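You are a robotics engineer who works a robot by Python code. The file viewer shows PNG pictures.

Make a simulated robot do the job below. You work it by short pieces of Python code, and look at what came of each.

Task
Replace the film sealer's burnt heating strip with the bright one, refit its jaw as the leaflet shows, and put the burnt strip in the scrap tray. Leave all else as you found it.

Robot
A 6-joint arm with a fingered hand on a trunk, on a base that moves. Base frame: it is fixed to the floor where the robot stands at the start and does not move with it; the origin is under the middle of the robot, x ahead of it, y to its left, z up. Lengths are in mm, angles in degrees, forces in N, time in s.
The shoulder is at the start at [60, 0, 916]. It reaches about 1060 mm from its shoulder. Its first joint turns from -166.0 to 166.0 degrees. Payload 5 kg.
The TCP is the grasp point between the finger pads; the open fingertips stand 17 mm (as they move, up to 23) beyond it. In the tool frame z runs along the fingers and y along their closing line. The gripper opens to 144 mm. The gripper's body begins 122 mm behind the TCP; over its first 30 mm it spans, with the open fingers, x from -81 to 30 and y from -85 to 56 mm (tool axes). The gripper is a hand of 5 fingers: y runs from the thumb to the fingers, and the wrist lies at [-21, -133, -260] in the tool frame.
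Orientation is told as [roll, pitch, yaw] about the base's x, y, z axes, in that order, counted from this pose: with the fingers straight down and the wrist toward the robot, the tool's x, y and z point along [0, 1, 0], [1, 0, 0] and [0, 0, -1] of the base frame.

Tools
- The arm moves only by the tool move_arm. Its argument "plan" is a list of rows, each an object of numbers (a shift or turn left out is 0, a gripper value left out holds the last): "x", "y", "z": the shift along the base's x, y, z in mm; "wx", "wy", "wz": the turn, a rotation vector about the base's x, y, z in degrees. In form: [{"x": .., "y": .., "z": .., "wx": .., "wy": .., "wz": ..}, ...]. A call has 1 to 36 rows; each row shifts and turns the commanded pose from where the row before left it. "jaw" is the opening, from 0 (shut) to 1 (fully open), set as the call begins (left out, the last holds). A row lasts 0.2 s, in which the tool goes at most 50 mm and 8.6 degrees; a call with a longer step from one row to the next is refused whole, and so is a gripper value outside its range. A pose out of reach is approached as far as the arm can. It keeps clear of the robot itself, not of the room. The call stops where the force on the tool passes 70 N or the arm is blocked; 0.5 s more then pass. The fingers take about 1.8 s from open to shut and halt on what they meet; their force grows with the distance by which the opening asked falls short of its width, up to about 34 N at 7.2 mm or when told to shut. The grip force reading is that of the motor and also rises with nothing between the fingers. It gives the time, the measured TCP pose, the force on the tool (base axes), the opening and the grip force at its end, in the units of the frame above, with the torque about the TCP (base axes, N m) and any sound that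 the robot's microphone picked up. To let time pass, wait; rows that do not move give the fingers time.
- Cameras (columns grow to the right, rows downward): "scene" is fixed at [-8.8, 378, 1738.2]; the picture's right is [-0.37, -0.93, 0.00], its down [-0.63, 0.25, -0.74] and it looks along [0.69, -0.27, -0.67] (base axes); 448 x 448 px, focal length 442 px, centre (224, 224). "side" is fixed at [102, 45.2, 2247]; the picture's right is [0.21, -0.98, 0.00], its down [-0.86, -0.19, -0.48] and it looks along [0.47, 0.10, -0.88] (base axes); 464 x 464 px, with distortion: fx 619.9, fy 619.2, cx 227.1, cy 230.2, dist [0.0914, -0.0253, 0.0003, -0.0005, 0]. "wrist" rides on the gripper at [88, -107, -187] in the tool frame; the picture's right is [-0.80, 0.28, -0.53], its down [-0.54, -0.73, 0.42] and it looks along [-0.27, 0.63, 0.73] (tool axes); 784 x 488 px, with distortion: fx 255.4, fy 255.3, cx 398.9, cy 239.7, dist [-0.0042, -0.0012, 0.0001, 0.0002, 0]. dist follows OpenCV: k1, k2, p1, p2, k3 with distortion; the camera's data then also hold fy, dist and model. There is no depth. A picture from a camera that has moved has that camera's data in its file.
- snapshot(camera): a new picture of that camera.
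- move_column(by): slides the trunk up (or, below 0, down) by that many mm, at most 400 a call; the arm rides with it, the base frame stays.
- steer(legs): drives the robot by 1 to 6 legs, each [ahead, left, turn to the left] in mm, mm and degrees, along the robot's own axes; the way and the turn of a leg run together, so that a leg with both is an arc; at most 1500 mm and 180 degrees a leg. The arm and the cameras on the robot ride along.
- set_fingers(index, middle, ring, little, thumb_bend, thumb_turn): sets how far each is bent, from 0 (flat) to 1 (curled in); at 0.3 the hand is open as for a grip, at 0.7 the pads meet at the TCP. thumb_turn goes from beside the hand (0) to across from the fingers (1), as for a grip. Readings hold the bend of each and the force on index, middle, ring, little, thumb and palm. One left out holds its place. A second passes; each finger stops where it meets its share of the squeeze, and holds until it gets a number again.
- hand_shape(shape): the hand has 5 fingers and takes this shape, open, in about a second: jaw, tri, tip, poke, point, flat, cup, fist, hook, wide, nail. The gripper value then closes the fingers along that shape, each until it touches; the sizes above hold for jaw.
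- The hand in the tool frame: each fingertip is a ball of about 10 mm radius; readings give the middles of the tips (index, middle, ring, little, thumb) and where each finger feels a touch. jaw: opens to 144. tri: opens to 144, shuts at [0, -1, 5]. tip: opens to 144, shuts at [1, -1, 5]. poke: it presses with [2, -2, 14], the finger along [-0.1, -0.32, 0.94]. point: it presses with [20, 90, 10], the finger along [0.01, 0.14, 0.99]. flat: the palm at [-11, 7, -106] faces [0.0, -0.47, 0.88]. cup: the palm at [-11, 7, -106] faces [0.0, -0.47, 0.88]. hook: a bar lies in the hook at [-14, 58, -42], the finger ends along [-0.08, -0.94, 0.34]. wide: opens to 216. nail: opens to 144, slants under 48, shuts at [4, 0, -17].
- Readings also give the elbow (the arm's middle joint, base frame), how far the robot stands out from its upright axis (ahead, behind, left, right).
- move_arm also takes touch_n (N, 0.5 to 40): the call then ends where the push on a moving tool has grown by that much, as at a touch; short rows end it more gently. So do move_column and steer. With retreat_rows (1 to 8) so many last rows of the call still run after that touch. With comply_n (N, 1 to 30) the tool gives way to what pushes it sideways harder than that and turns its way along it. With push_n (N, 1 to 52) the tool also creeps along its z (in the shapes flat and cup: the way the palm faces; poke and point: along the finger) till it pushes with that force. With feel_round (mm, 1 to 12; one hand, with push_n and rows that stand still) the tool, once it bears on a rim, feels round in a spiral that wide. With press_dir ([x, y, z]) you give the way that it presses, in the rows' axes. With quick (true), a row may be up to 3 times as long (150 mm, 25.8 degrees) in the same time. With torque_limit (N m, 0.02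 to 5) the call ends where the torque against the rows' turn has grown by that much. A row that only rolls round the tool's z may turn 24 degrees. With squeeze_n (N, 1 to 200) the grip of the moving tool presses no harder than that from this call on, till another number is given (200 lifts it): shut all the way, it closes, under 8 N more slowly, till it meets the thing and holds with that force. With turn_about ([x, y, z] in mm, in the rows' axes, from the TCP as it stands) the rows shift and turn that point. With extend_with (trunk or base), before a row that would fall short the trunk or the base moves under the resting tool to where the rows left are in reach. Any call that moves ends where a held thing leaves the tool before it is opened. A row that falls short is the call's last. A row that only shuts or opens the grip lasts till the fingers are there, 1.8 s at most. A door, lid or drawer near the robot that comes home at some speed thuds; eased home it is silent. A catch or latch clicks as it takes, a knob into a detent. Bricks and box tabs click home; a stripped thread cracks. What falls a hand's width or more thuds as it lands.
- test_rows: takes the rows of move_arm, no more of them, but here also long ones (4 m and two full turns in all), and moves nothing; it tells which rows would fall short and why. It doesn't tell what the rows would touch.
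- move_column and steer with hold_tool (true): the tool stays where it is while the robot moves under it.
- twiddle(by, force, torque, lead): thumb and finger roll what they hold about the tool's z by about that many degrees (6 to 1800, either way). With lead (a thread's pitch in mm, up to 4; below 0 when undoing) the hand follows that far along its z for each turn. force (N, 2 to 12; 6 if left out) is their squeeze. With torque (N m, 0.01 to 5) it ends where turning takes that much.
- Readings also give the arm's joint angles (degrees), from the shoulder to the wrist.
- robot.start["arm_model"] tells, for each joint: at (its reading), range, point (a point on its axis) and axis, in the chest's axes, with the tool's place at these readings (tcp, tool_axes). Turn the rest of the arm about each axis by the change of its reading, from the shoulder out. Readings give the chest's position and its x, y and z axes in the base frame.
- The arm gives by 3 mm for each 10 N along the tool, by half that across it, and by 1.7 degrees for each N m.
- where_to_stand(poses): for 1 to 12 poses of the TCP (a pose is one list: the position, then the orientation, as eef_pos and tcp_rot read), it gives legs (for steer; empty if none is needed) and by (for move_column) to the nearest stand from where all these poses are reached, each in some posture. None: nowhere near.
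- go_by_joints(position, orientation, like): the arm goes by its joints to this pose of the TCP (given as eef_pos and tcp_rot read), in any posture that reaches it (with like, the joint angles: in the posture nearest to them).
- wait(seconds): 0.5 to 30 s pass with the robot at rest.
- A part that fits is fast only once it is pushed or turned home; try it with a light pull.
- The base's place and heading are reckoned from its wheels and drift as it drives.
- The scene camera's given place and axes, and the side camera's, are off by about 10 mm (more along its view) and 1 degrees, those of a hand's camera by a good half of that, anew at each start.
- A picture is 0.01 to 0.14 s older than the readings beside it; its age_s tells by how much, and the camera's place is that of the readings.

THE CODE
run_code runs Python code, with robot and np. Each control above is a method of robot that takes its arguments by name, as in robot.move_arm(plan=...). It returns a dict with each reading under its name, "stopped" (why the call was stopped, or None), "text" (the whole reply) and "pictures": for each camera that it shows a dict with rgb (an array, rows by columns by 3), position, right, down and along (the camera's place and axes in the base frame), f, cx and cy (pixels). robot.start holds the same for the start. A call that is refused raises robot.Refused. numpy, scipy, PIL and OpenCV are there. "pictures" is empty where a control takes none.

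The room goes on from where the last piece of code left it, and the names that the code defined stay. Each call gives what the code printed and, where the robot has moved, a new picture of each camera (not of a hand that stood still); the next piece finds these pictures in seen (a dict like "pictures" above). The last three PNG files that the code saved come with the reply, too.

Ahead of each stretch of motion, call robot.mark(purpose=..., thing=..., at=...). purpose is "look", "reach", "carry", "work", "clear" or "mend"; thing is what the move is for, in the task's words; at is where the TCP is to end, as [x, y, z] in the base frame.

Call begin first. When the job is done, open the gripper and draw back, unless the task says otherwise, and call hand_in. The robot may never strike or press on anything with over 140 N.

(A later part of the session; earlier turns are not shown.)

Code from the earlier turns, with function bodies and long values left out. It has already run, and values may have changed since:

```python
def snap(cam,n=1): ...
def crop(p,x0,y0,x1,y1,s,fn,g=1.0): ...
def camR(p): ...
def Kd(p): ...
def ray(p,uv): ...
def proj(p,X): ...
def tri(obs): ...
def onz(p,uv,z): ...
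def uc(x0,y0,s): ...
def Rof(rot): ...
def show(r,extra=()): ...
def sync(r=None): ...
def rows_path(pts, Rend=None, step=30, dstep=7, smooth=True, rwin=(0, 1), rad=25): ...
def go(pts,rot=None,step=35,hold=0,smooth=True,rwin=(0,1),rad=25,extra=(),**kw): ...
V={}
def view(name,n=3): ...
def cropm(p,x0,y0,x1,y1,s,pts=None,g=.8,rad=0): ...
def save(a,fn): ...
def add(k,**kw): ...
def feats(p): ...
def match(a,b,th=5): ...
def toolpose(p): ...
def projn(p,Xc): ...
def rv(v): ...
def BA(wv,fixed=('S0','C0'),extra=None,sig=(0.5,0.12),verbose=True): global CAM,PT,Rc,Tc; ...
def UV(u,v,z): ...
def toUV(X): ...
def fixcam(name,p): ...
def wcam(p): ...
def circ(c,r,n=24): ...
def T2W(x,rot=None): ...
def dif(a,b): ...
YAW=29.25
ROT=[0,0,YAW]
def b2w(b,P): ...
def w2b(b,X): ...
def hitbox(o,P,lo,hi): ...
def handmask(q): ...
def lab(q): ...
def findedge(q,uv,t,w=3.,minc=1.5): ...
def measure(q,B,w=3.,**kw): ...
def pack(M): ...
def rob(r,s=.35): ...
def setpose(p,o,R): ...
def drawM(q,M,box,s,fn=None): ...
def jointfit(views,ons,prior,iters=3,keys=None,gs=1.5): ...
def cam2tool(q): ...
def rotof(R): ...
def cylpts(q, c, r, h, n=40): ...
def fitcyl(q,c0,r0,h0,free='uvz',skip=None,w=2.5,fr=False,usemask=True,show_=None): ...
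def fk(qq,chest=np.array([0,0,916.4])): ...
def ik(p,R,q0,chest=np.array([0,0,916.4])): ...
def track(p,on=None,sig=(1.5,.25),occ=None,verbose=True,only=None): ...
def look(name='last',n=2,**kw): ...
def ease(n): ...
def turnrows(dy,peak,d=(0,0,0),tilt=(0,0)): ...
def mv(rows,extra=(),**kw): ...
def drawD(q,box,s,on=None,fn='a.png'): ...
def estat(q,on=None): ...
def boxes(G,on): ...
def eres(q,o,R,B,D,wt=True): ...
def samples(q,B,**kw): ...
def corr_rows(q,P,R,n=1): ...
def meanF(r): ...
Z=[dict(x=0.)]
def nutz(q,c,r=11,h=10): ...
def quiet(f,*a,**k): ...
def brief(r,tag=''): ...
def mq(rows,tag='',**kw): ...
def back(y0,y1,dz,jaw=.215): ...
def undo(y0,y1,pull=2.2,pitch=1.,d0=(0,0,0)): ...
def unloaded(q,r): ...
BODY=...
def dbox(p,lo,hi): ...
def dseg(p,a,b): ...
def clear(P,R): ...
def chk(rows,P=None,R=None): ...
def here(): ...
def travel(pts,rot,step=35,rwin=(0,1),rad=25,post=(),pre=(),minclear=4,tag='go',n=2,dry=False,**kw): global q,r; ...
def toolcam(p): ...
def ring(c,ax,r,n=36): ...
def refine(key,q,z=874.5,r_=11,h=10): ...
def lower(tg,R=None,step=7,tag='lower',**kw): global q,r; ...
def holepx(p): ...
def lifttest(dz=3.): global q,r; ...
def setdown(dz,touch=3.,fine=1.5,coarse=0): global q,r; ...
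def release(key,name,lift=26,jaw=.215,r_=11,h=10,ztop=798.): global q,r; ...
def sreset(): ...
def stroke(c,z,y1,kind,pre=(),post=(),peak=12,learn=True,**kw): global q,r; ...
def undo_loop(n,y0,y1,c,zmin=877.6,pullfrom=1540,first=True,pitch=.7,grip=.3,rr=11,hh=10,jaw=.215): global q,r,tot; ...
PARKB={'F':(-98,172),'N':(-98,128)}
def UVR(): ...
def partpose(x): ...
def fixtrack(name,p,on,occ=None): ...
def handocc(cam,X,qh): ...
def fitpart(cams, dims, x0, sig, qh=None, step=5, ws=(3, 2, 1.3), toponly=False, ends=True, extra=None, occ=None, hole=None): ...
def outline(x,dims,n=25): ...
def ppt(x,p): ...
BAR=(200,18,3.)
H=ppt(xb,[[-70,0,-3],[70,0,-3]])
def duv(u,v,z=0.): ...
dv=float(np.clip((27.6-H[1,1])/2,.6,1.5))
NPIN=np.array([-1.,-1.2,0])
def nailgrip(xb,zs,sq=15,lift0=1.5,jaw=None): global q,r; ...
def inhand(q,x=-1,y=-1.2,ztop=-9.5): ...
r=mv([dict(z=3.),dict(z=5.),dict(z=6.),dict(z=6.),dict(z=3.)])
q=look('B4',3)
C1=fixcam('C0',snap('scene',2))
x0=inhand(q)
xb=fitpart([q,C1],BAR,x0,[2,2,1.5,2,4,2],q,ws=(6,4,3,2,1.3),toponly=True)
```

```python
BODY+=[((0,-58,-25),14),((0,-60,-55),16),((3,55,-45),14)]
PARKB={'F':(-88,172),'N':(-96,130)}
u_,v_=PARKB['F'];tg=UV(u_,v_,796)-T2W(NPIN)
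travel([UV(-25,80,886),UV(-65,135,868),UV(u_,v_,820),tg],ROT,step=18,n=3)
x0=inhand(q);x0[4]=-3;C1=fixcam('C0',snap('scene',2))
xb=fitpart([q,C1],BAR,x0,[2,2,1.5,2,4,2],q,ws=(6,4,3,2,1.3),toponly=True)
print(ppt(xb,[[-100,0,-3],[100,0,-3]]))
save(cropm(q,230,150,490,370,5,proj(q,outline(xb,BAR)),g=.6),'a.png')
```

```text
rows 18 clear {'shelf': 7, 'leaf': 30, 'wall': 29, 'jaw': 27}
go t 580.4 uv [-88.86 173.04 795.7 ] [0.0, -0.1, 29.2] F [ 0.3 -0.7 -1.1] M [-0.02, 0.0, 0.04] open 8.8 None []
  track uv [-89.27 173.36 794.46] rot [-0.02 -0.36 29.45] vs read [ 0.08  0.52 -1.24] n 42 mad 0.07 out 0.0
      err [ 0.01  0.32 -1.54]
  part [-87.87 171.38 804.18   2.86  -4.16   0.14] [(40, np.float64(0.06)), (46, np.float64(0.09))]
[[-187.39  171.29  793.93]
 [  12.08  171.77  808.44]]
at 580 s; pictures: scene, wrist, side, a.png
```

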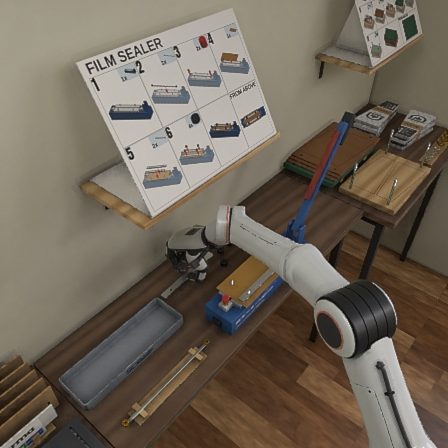

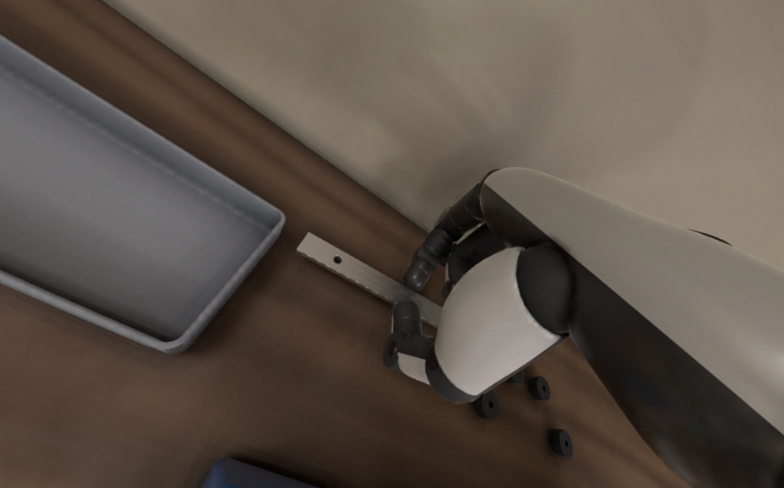

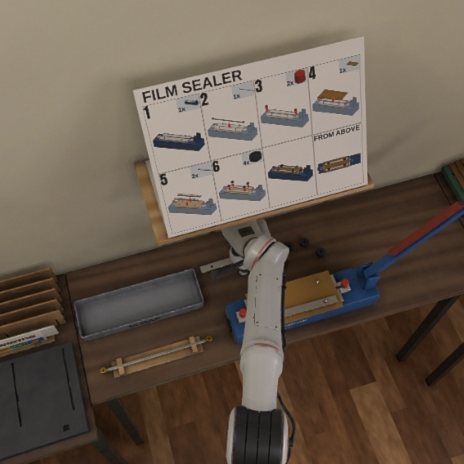

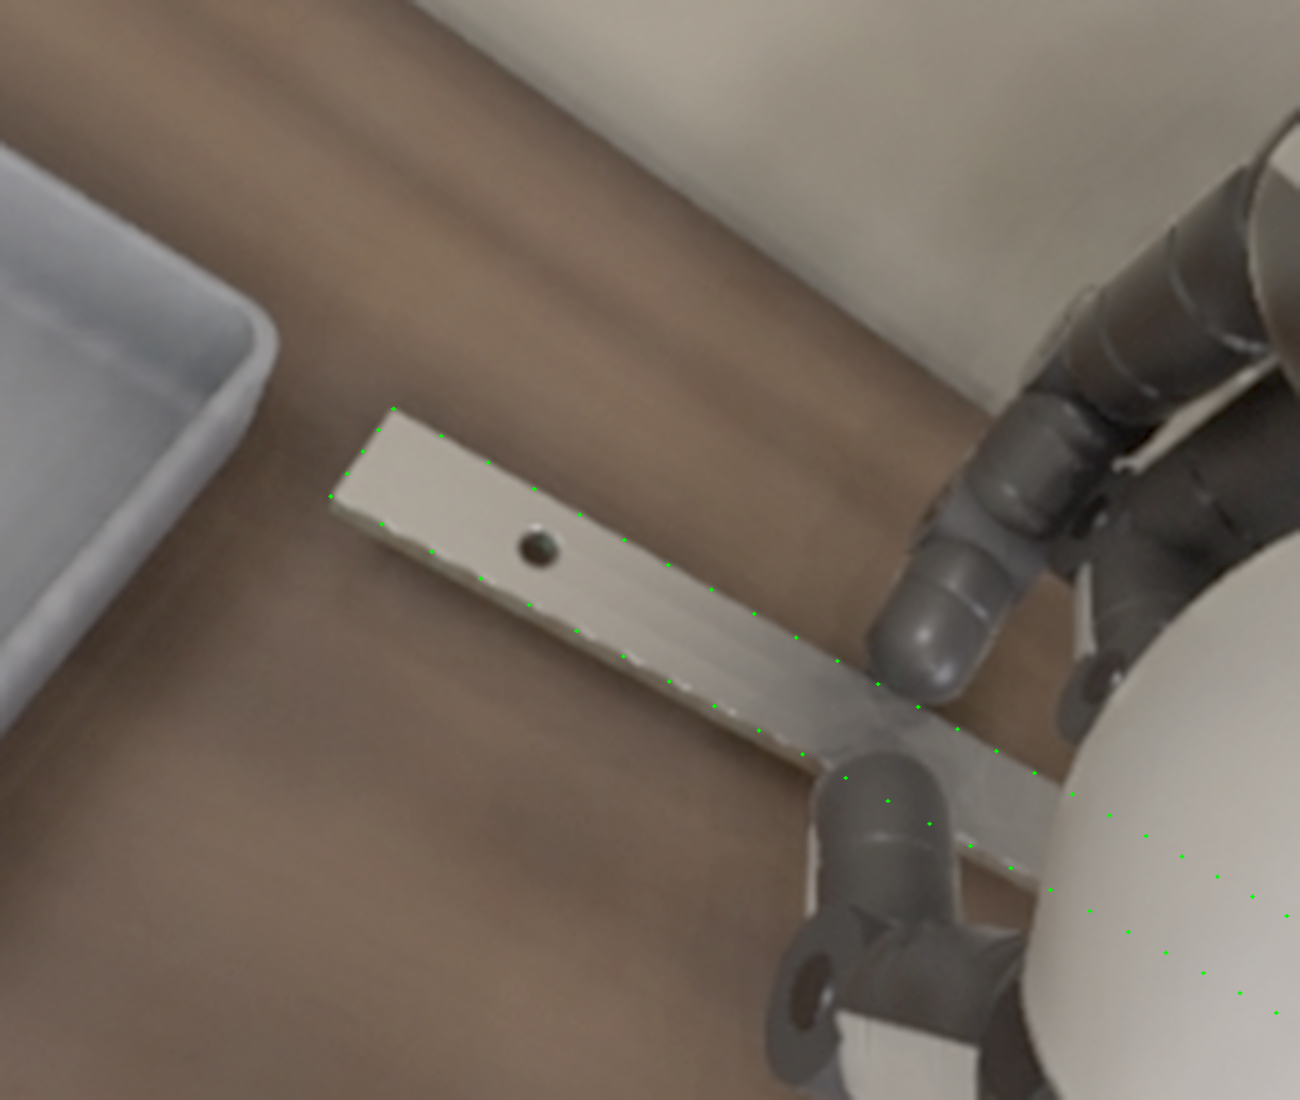

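```python
setdown(14,coarse=10.5,touch=3)
assert r['stopped'] and q['P'][2]<779
robot.mark(purpose='clear',thing='far clamp bar',at=(q['P']+[0,0,26]).tolist())
P0=q['P'].copy()
r=mq([dict(z=.5)]+Z+[dict(z=4.),dict(z=10.),dict(z=12.)],'release',jaw=26/144);q=look('B5',3);C1=fixcam('C0',snap('scene',2))
x0=np.r_[toUV(P0+T2W(NPIN))[:2],785.5,0,0,0]
BARS={'F':fitpart([q,C1],BAR,x0,[3,3,.3,.2,.2,2],q,ws=(4,3,2,1.3),toponly=True)}
save(cropm(q,230,150,490,370,5,proj(q,outline(BARS['F'],BAR)),g=.6),'a.png')
tg=UV(0,-26.8,860)-T2W(NPIN)
robot.mark(purpose='reach',thing='near clamp bar',at=(tg-[0,0,11]).tolist())
travel([UV(-80,150,830),UV(-55,118,880),UV(-5,-15,886),tg],ROT,step=30,n=3)
C1=fixcam('C0',snap('scene',2))
xb=fitpart([q,C1],BAR,[0,-26.8,858.2,0,0,0],[2,2,.3,.3,.2,1],q,ws=(3,2,1.3),toponly=True)
save(cropm(q,270,180,540,420,5,proj(q,outline(xb,BAR)),g=.6),'b.png')
```

```text
down t 583.4 uv [-87.96 170.36 775.7 ] [-0.1, 0.1, 28.9] F [ 1.4 -0.4  1.5] M [0.02, 0.03, 0.03] open 8.4 stopped in row 12: the force on the tool changed by as much as was asked; the commanded pose now lies on the row's line, as far along as the tool got ["stopped in row 12: the force on the tool changed by as much as was asked; the commanded pose now lies on the row's line, as far along as the tool got"]
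      true [-87.47 170.46 777.85] [14.9, 14.3] [[-1.2, 6.5, -6.4], None, None, None, [-1.4, -10.9, -5.5]]
release t 585.7 uv [-88.92 172.73 802.7 ] [-0.2, 0.1, 28.9] F [ 0.2 -0.4  0.2] M [0.01, 0.0, 0.0] open 26.8 None []
  track uv [-89.26 172.89 801.09] rot [-0.11 -0.06 29.03] vs read [-0.02  0.37 -1.61] n 45 mad 0.05 out 0.0
  part [-88.53 170.27 785.57   0.07  -0.04  -0.7 ] [(43, np.float64(0.12)), (53, np.float64(0.1))]
rows 14 clear {'shelf': 16, 'leaf': 37, 'wall': 31, 'sealer': 33, 'jaw': 21}
go t 589.0 uv [ -0.25 -26.27 861.9 ] [-0.1, 0.1, 29.3] F [-0.6 -0.4  0. ] M [0.01, 0.0, 0.01] open 26.7 None []
  track uv [ -0.19 -26.44 861.9 ] rot [-0.01  0.15 29.41] vs read [-0.12 -0.14 -0.  ] n 209 mad 0.13 out 0.05
      err [-0.34 -1.12  1.9 ]
  part [ -0.48 -26.04 858.41   0.26   0.1   -0.26] [(48, np.float64(0.24)), (55, np.float64(0.09))]
at 589 s; pictures: scene, wrist, side, a.png, b.png
```

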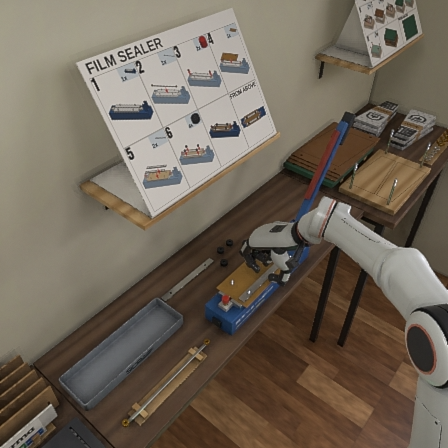

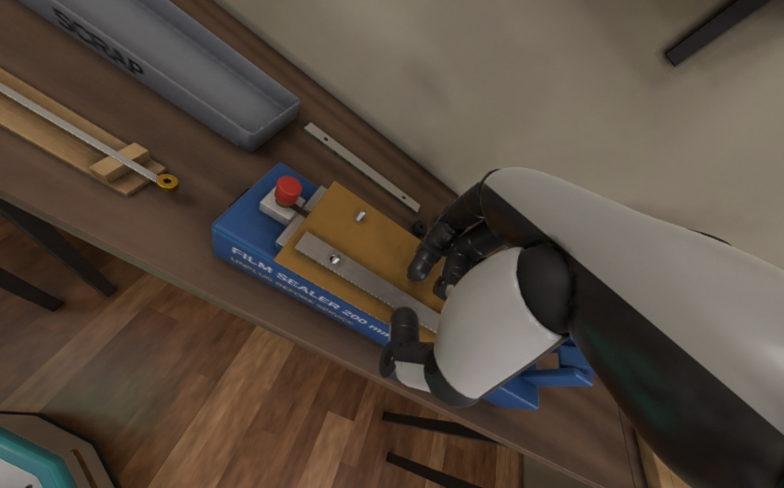

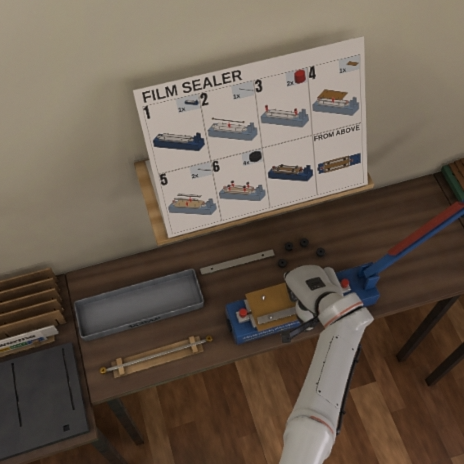

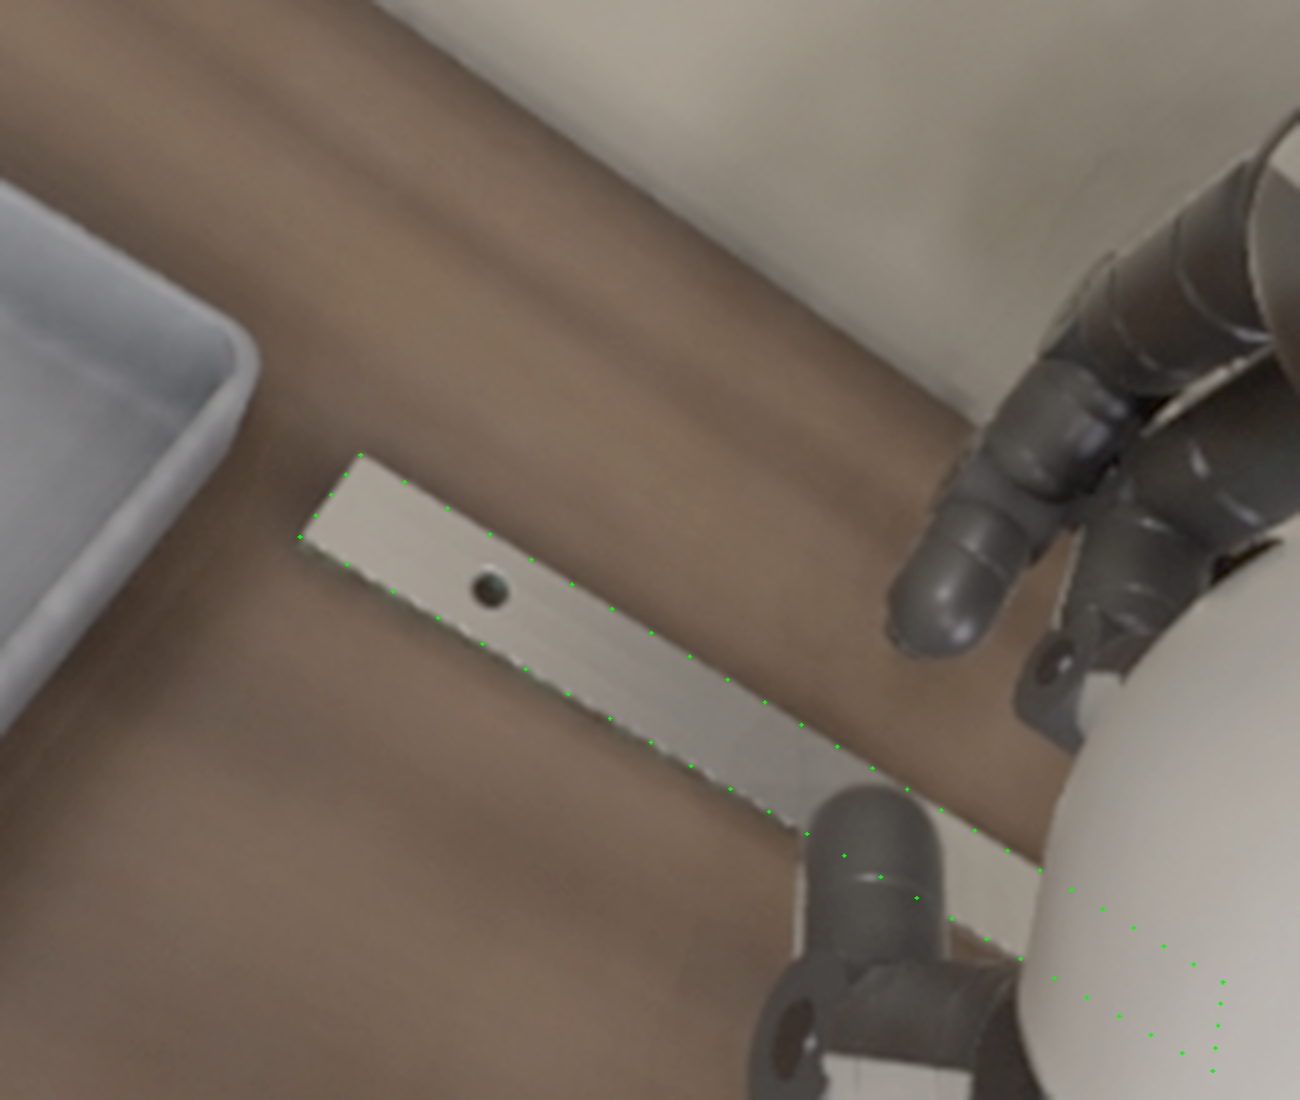

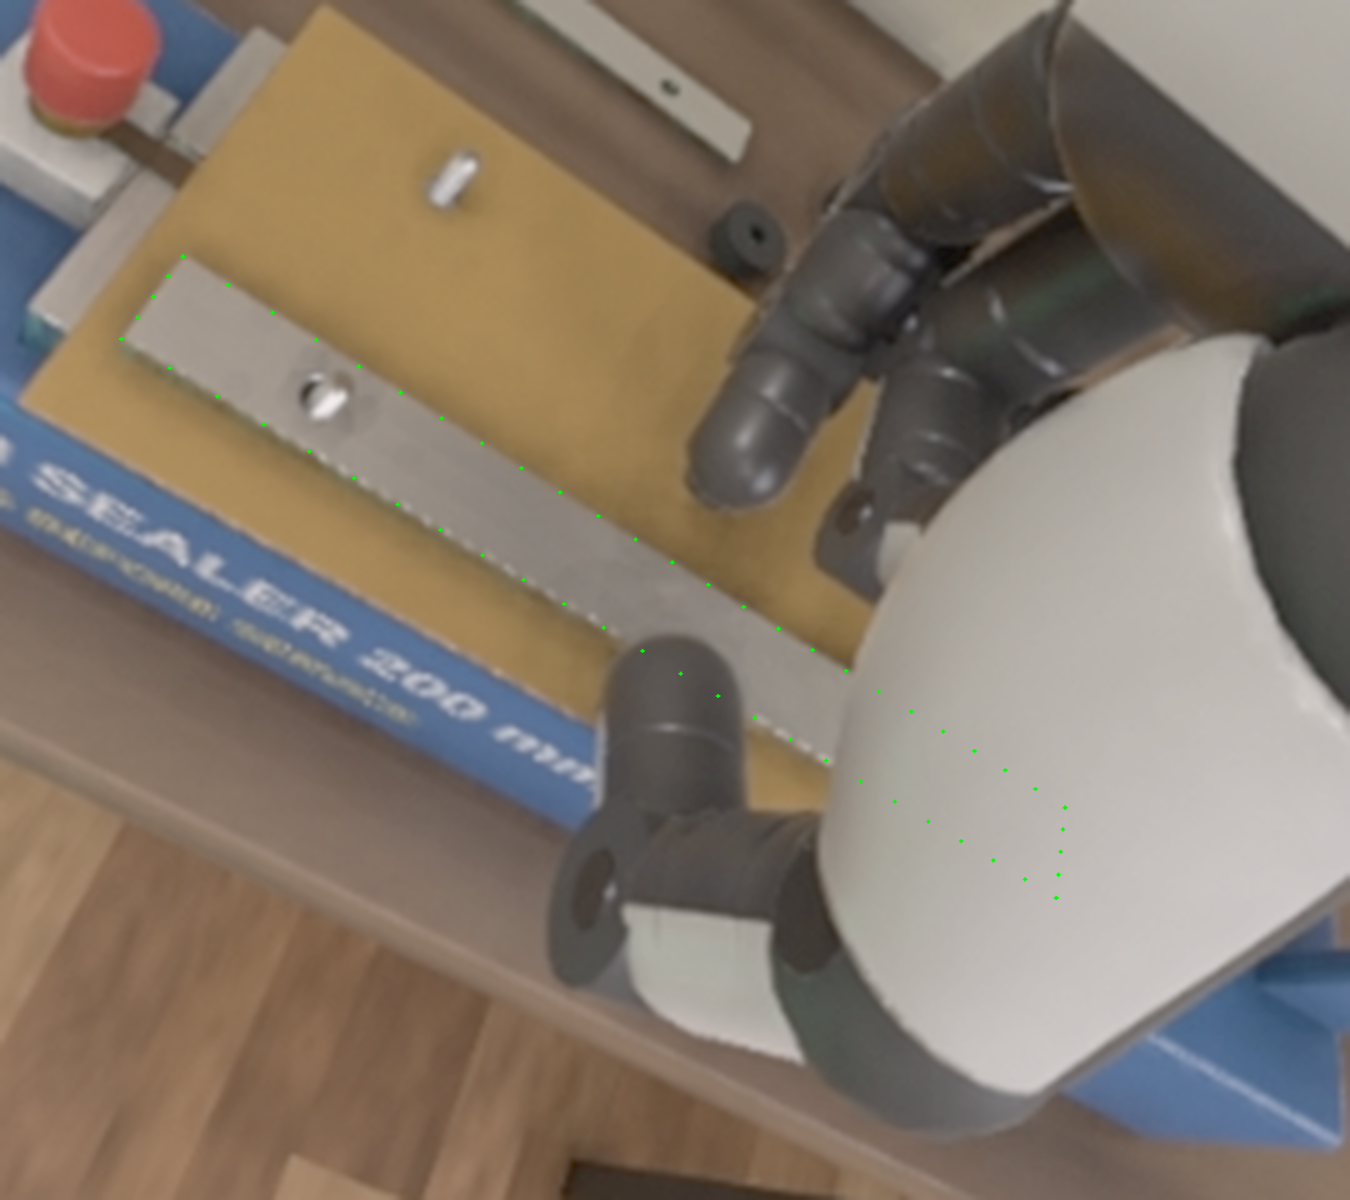

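```python
CAM['B6']=q;V['B6']=V['last']
BARS['F']=fitpart([q,C1],BAR,BARS['F'],[3,3,.3,.2,.2,2],q,ws=(2,1.3),toponly=True)
NPIN=np.array([-2.2,-1.2,0])
def naildown(xb,zs,yaw=None):
    global r,q
    c0,R=partpose(xb);Rt=Rof([0,0,YAW+xb[5]]);tg=np.r_[c0[:2],zs+4]-Rt@NPIN*[1,1,0]
    here();rows=rows_path([tg],Rt,5)+[dict(z=-1.2)]*6;r=mq(rows,'down',touch_n=2.5);q=look(verbose=False);print('   uv',toUV(q['P']),'want',toUV(tg),r.get('touch'))
naildown(xb,849)
nailgrip(xb,849)
robot.mark(purpose='carry',thing='near clamp bar',at=(UV(*PARKB['N'],776)-T2W(NPIN)).tolist())
ON={'cover'}
r=mq([dict(z=2.),dict(z=3.),dict(z=4.),dict(z=5.),dict(z=6.),dict(z=6.),dict(z=4.)],'lift');q=look('B7',3);C1=fixcam('C0',snap('scene',2))
x0=inhand(q,-2.2);xb=fitpart([q,C1],BAR,x0,[2,2,1.5,2,4,2],q,ws=(6,4,3,2,1.3),toponly=True)
save(cropm(q,270,180,540,420,5,proj(q,outline(xb,BAR)),g=.6),'a.png')
```

```text
part [-88.28 170.31 786.09   0.17  -0.03  -0.78] [(88, np.float64(0.12)), (88, np.float64(0.13))]
down t 591.1 uv [ -2.71 -24.32 848.5 ] [0.1, 0.2, 28.8] F [ 0.7 -0.2  1.4] M [0.03, 0.0, 0.05] open 26.8 stopped in row 8: the force on the tool changed by as much as was asked; the commanded pose now lies on the row's line, as far along as the tool got ["stopped in row 8: the force on the tool changed by as much as was asked; the commanded pose now lies on the row's line, as far along as the tool got"]
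   uv [ -2.65 -24.69 849.33] want [ -2.67 -24.83 853.  ] [[8.2, 18.5, -4.6], None, None, None, None]
press t 591.7 uv [ -2.79 -24.05 848.3 ] [0.0, 0.2, 28.8] F [ 0.2  -0.26  1.77] M [0.06, -0.04, 0.0] open 26.7 None []
shut t 593.6 uv [ -3.31 -24.56 848.2 ] [0.1, 0.2, 28.8] F [-0.92 -0.08  3.14] M [-0.03, 0.03, 0.03] open 10.9 None []
   uv [ -3.26 -24.92 849.02] [9.6, 10.4] [[0.3, 7.6, -8.1], None, None, None, [-1.0, -11.1, -8.6]]
lift t 595.5 uv [ -4.15 -22.59 877.5 ] [0.1, 0.2, 28.9] F [-1.6  2.8 -1.8] M [0.0, 0.0, 0.03] open 8.1 None []
  track uv [ -3.81 -24.19 878.14] rot [ 0.02  0.28 29.02] vs read [-1.22 -1.08  0.64] n 227 mad 0.12 out 0.06
  part [ -5.04 -25.05 888.93   0.6    1.17   1.41] [(11, np.float64(0.19)), (18, np.float64(0.75))]
at 596 s; pictures: scene, wrist, side, a.png
```

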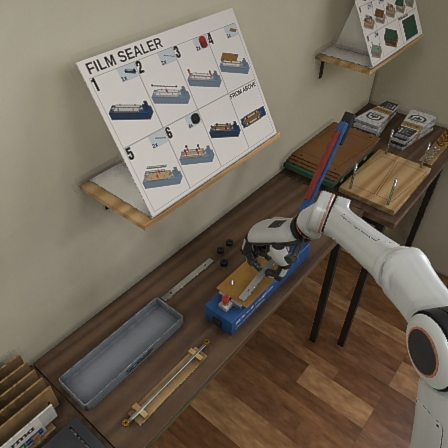

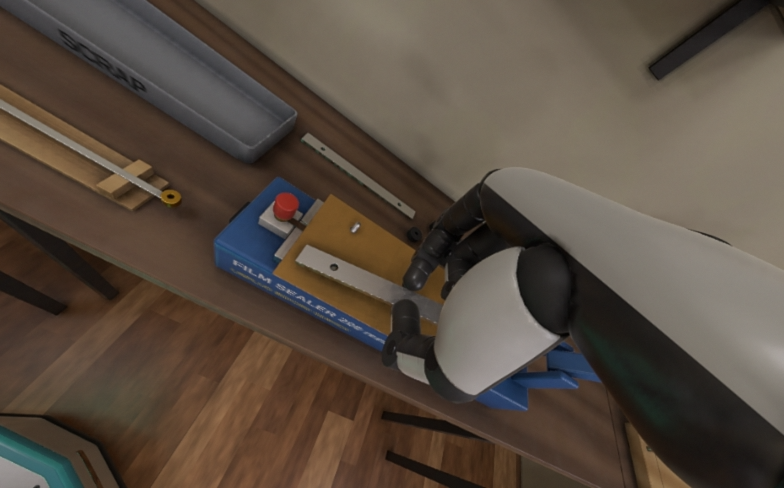

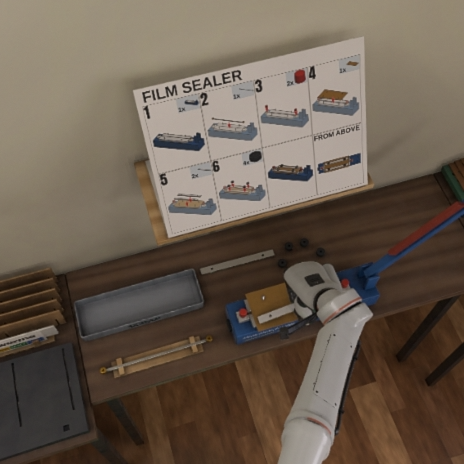

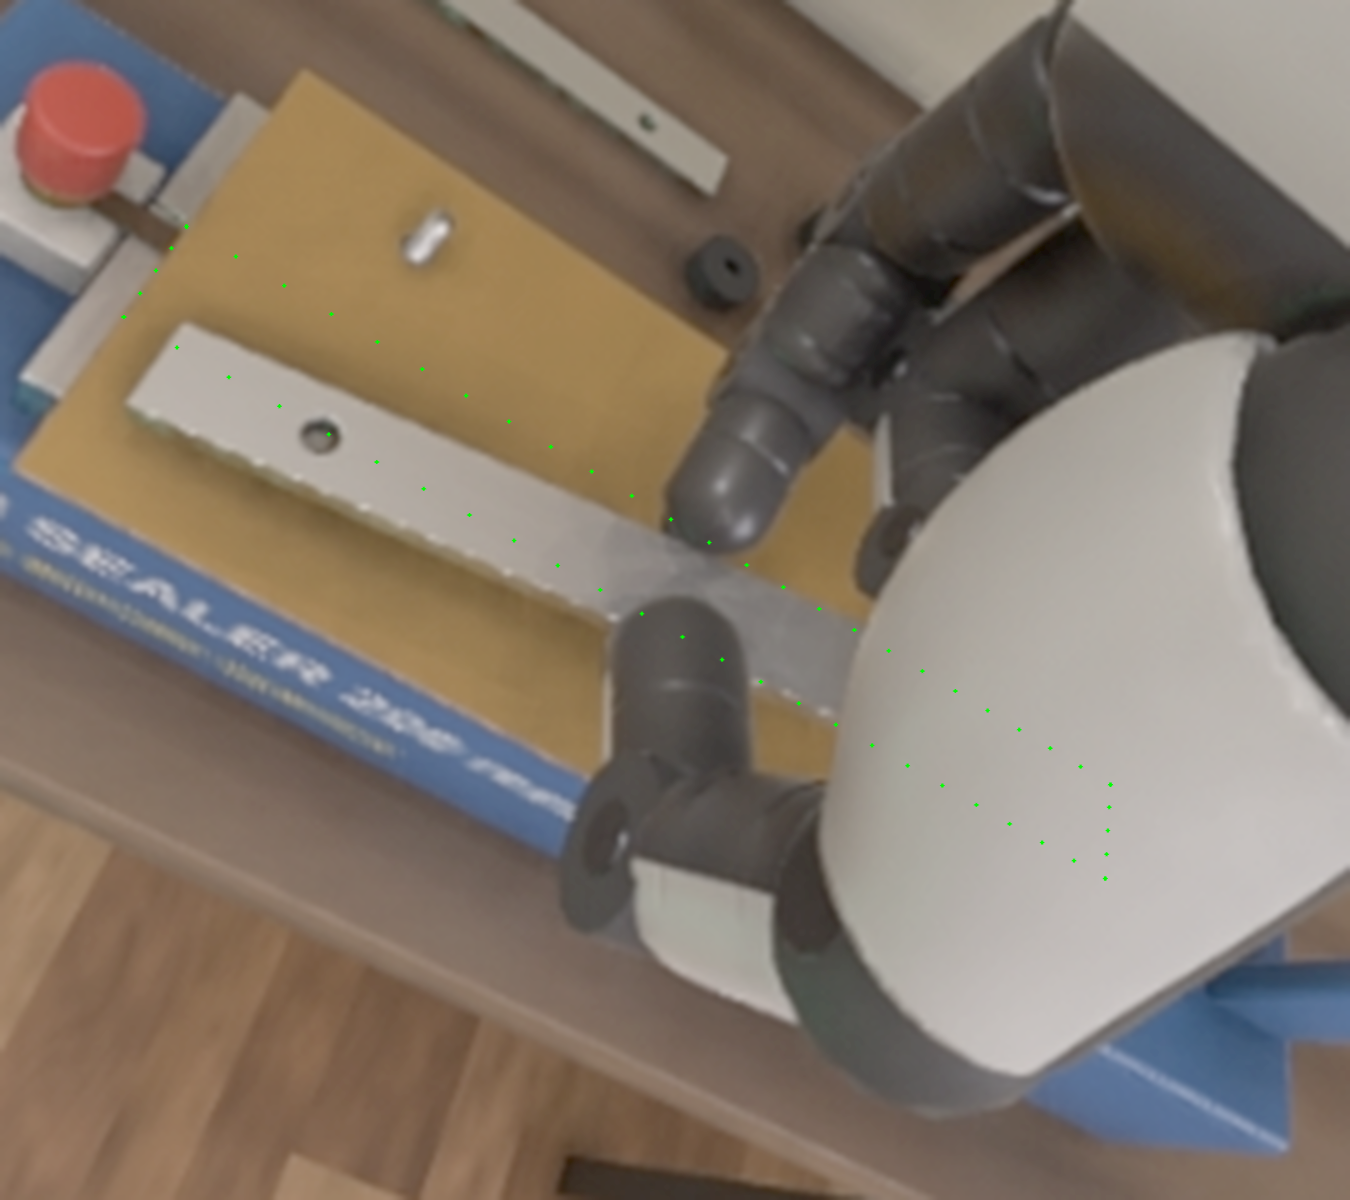

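```python
x0=inhand(q,-2.2);x0[4]=-15
xb=fitpart([q,C1],BAR,x0,[2,2,1.5,2,4,2],q,ws=(5,3,2,1.3),toponly=True);print(ppt(xb,[[-70,0,-3],[-100,0,-3],[100,0,0]]),r.get('touch'))
robot.mark(purpose='mend',thing='near clamp bar',at=(q['P']+[0,0,14]).tolist())
r=mv([duv(-1.5,0),duv(-1,0,1),duv(-.3,0,3),duv(0,0,5),duv(0,0,5)]+Z*2,touch_n=5);q=look('B8',3);C1=fixcam('C0',snap('scene',2))
x0=inhand(q,-2.2);x0[4]=xb[4]
xb=fitpart([q,C1],BAR,x0,[2,2,1.5,2,4,2],q,ws=(6,4,3,2,1.3),toponly=True);print(ppt(xb,[[-70,0,-3],[-100,0,-3],[100,0,0]]))
save(cropm(q,270,180,540,420,5,proj(q,outline(xb,BAR)),g=.6),'a.png')
```

```text
part [ -2.5  -26.35 887.63   2.16 -16.11  -0.88] [(40, np.float64(0.06)), (44, np.float64(0.11))]
[[-68.9  -25.21 865.32]
 [-97.72 -24.77 856.99]
 [ 93.56 -27.82 915.39]] [[-0.7, 8.1, -7.6], None, None, None, [-1.3, -11.7, -5.3]]
t 597.2 pos [674.8, -6.3, 891.7] rot [0.0, 0.2, 28.8] F [-0.1, 0.0, -0.7] M [-0.02, 0.0, 0.01] open 8.1 ff 15.0 [12.0, 0.0, 0.0, 0.0, 11.6, 0.0] stop None
   > mean force: [0.14, 0.28, -0.59]
   > touch: [[-1.6, 6.9, -7.2], -, -, -, [-1.5, -10.8, -5.8]]
   > joints allow a turn about the tool's z of: [160.0, -80.0]
  track uv [ -6.26 -24.01 892.07] rot [-0.01  0.29 28.97] vs read [0.03 0.35 0.37] n 243 mad 0.11 out 0.07
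  part [ -5.14 -26.24 901.61   2.11 -17.26  -1.14] [(40, np.float64(0.05)), (41, np.float64(0.1))]
[[-71.08 -24.81 877.98]
 [-99.72 -24.24 869.08]
 [ 90.34 -28.14 931.28]]
at 597 s; pictures: scene, wrist, side, a.png
```

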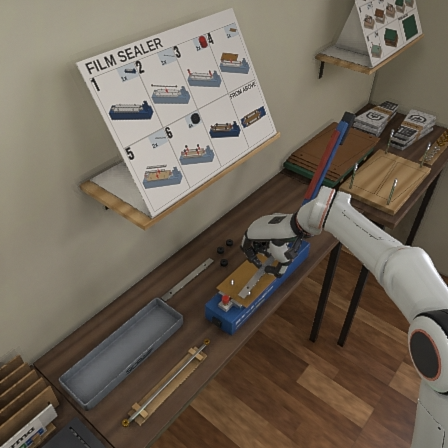

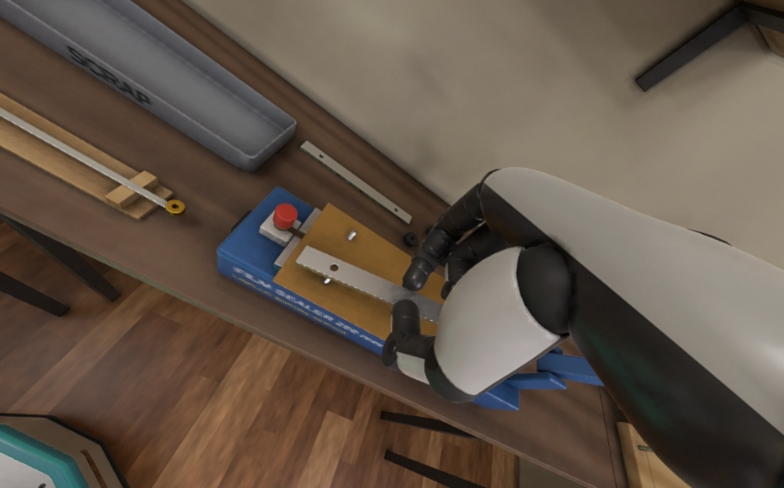

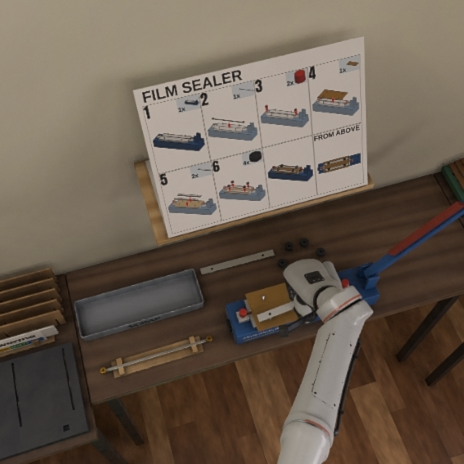

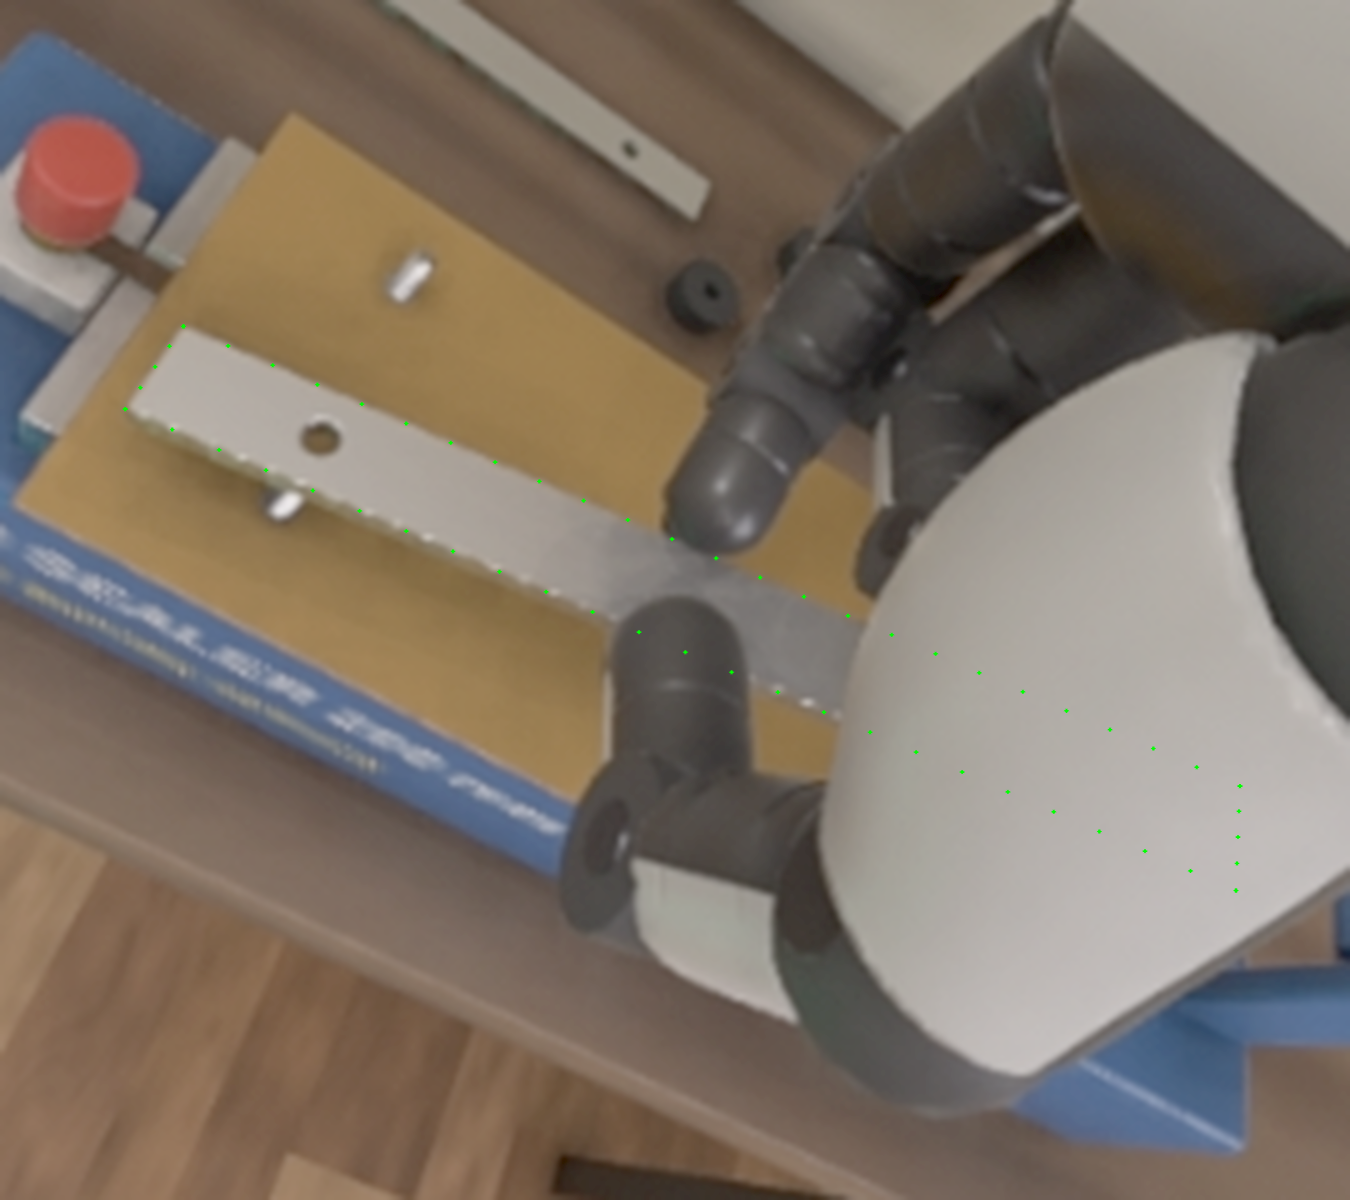

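```python
u_,v_=PARKB['N']=(-97,130);tg=UV(u_,v_,815)-T2W([-1.3,-2.,0])
robot.mark(purpose='carry',thing='near clamp bar',at=(tg-[0,0,39]).tolist())
travel([q['P']+[0,0,18],UV(-25,65,910),UV(-85,122,885),UV(u_,v_+2,850),tg],[0,0,YAW+.6],step=18,n=3)
x0=inhand(q,-1.3,-2);x0[4]=-17;C1=fixcam('C0',snap('scene',2))
xb=fitpart([q,C1],BAR,x0,[2,2,1.5,2,4,2],q,ws=(6,4,3,2,1.3),toponly=True)
print(ppt(xb,[[-100,0,-3],[100,0,-3]]))
save(cropm(q,230,150,490,370,5,proj(q,outline(xb,BAR)),g=.6),'a.png')
```

```text
rows 22 clear {'shelf': 15, 'leaf': 33, 'sealer': 15, 'jaw': 9}
go t 602.1 uv [-97.71 132.27 814.4 ] [0.0, 0.0, 29.3] F [-0.6 -0.3 -1. ] M [0.0, -0.03, -0.01] open 7.9 None []
  track uv [-98.96 133.03 813.82] rot [ 0.17 -0.07 29.71] vs read [ 0.06  1.46 -0.58] n 88 mad 0.14 out 0.06
      err [ 0.57  1.08 -1.18]
  part [-96.54 130.48 824.09   2.68 -17.36   4.07] [(40, np.float64(0.07)), (40, np.float64(0.26))]
[[-190.87  123.9   791.39]
 [  -0.46  137.45  851.06]]
at 602 s; pictures: scene, wrist, side, a.png
```

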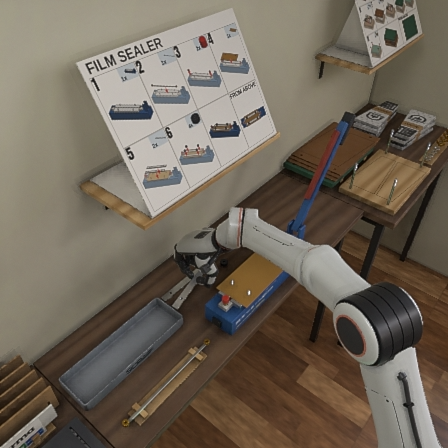

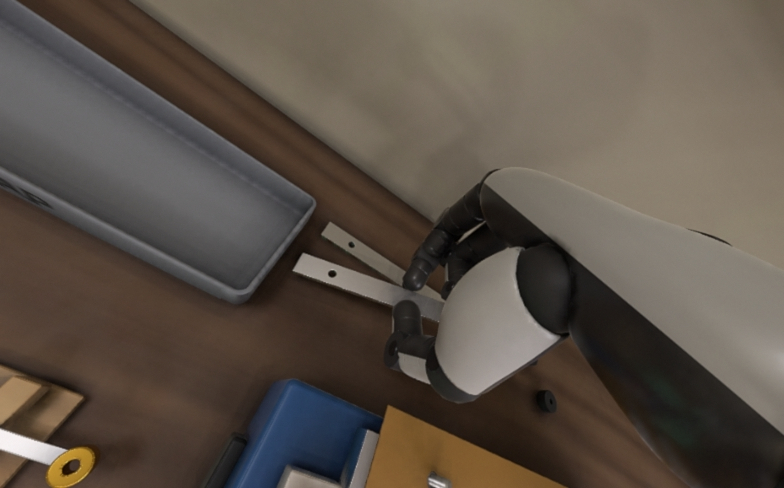

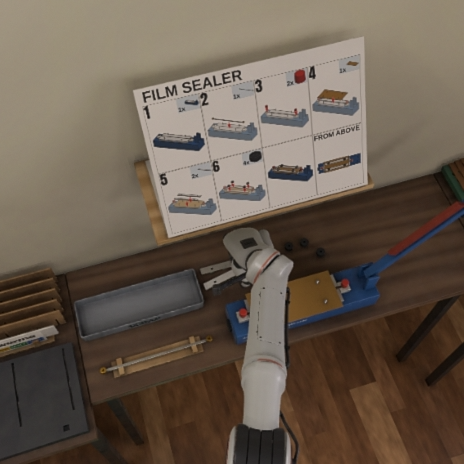

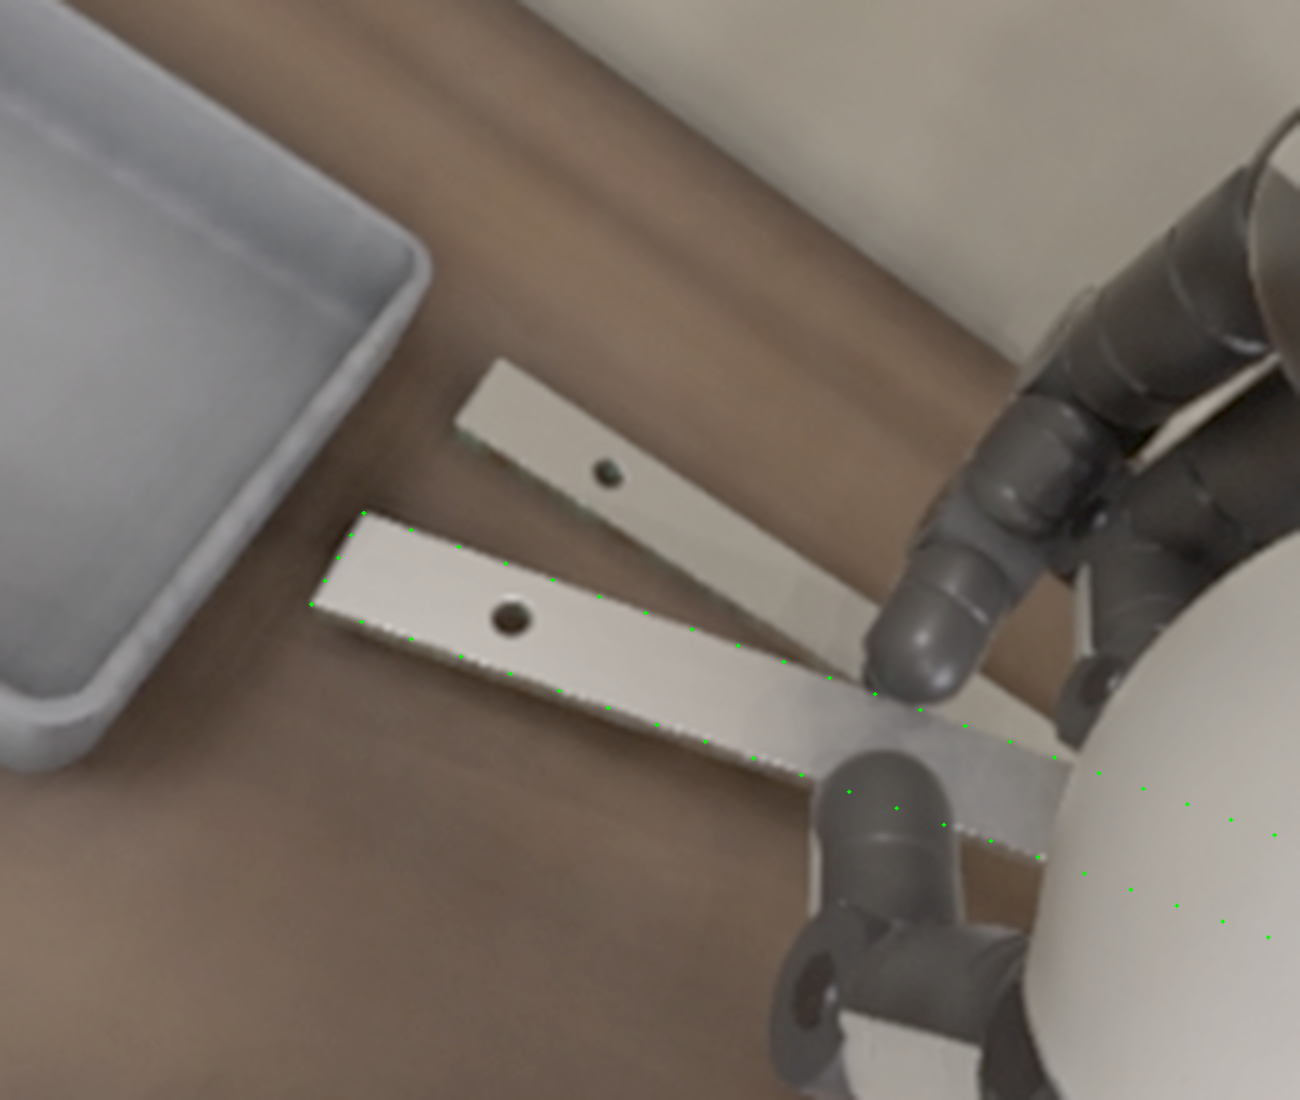

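```python
rows=[dict(duv(0,-1.3,-4),wz=-1.8)]*2+[dict(z=-4.)]*5+[dict(z=-1.5)]*9
r=mq(rows,'down',touch_n=3);q=look();print(r.get('touch'))
save(cropm(q,230,150,490,370,5,g=.6),'b.png')
assert r['stopped'] and q['P'][2]<779.5
robot.mark(purpose='clear',thing='near clamp bar',at=(q['P']+[0,0,26]).tolist())
P0=q['P'].copy()
r=mq([dict(z=.5)]+Z+[dict(z=4.),dict(z=10.),dict(z=12.)],'release',jaw=25/144);q=look('B9',3);C1=fixcam('C0',snap('scene',2))
x0=np.r_[toUV(P0+T2W([-1.3,-2,0]))[:2],785.7,0,0,0]
BARS['N']=fitpart([q,C1],BAR,x0,[3,3,.3,.2,.2,3],q,ws=(6,4,3,2,1.3),toponly=True)
save(cropm(q,230,150,490,370,5,proj(q,outline(BARS['N'],BAR)),g=.6),'a.png')
```

```text
down t 605.1 uv [-98.51 127.78 779.2 ] [-0.3, -0.1, 26.1] F [ 0.5 -0.2  0.5] M [0.01, 0.01, -0.01] open 0.0 stopped in row 13: the held thing left the tool; the commanded pose is now the measured one ['stopped in row 13: the held thing left the tool; the commanded pose is now the measured one']
  track uv [-99.17 129.72 779.42] rot [-0.15 -0.3  26.52] vs read [1.36 1.52 0.22] n 72 mad 0.09 out 0.11
None
release t 607.4 uv [-99.06 128.43 806.2 ] [-0.3, -0.1, 26.1] F [0.  0.2 0.1] M [0.02, 0.0, 0.01] open 24.1 None []
  track uv [-99.4  129.59 805.31] rot [-0.22 -0.24 26.46] vs read [ 0.84  0.87 -0.89] n 92 mad 0.15 out 0.09
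  part [-96.61 131.84 785.77   0.03  -0.02   0.97] [(43, np.float64(0.1)), (50, np.float64(0.18))]
at 607 s; pictures: scene, wrist, side, b.png, a.png
```

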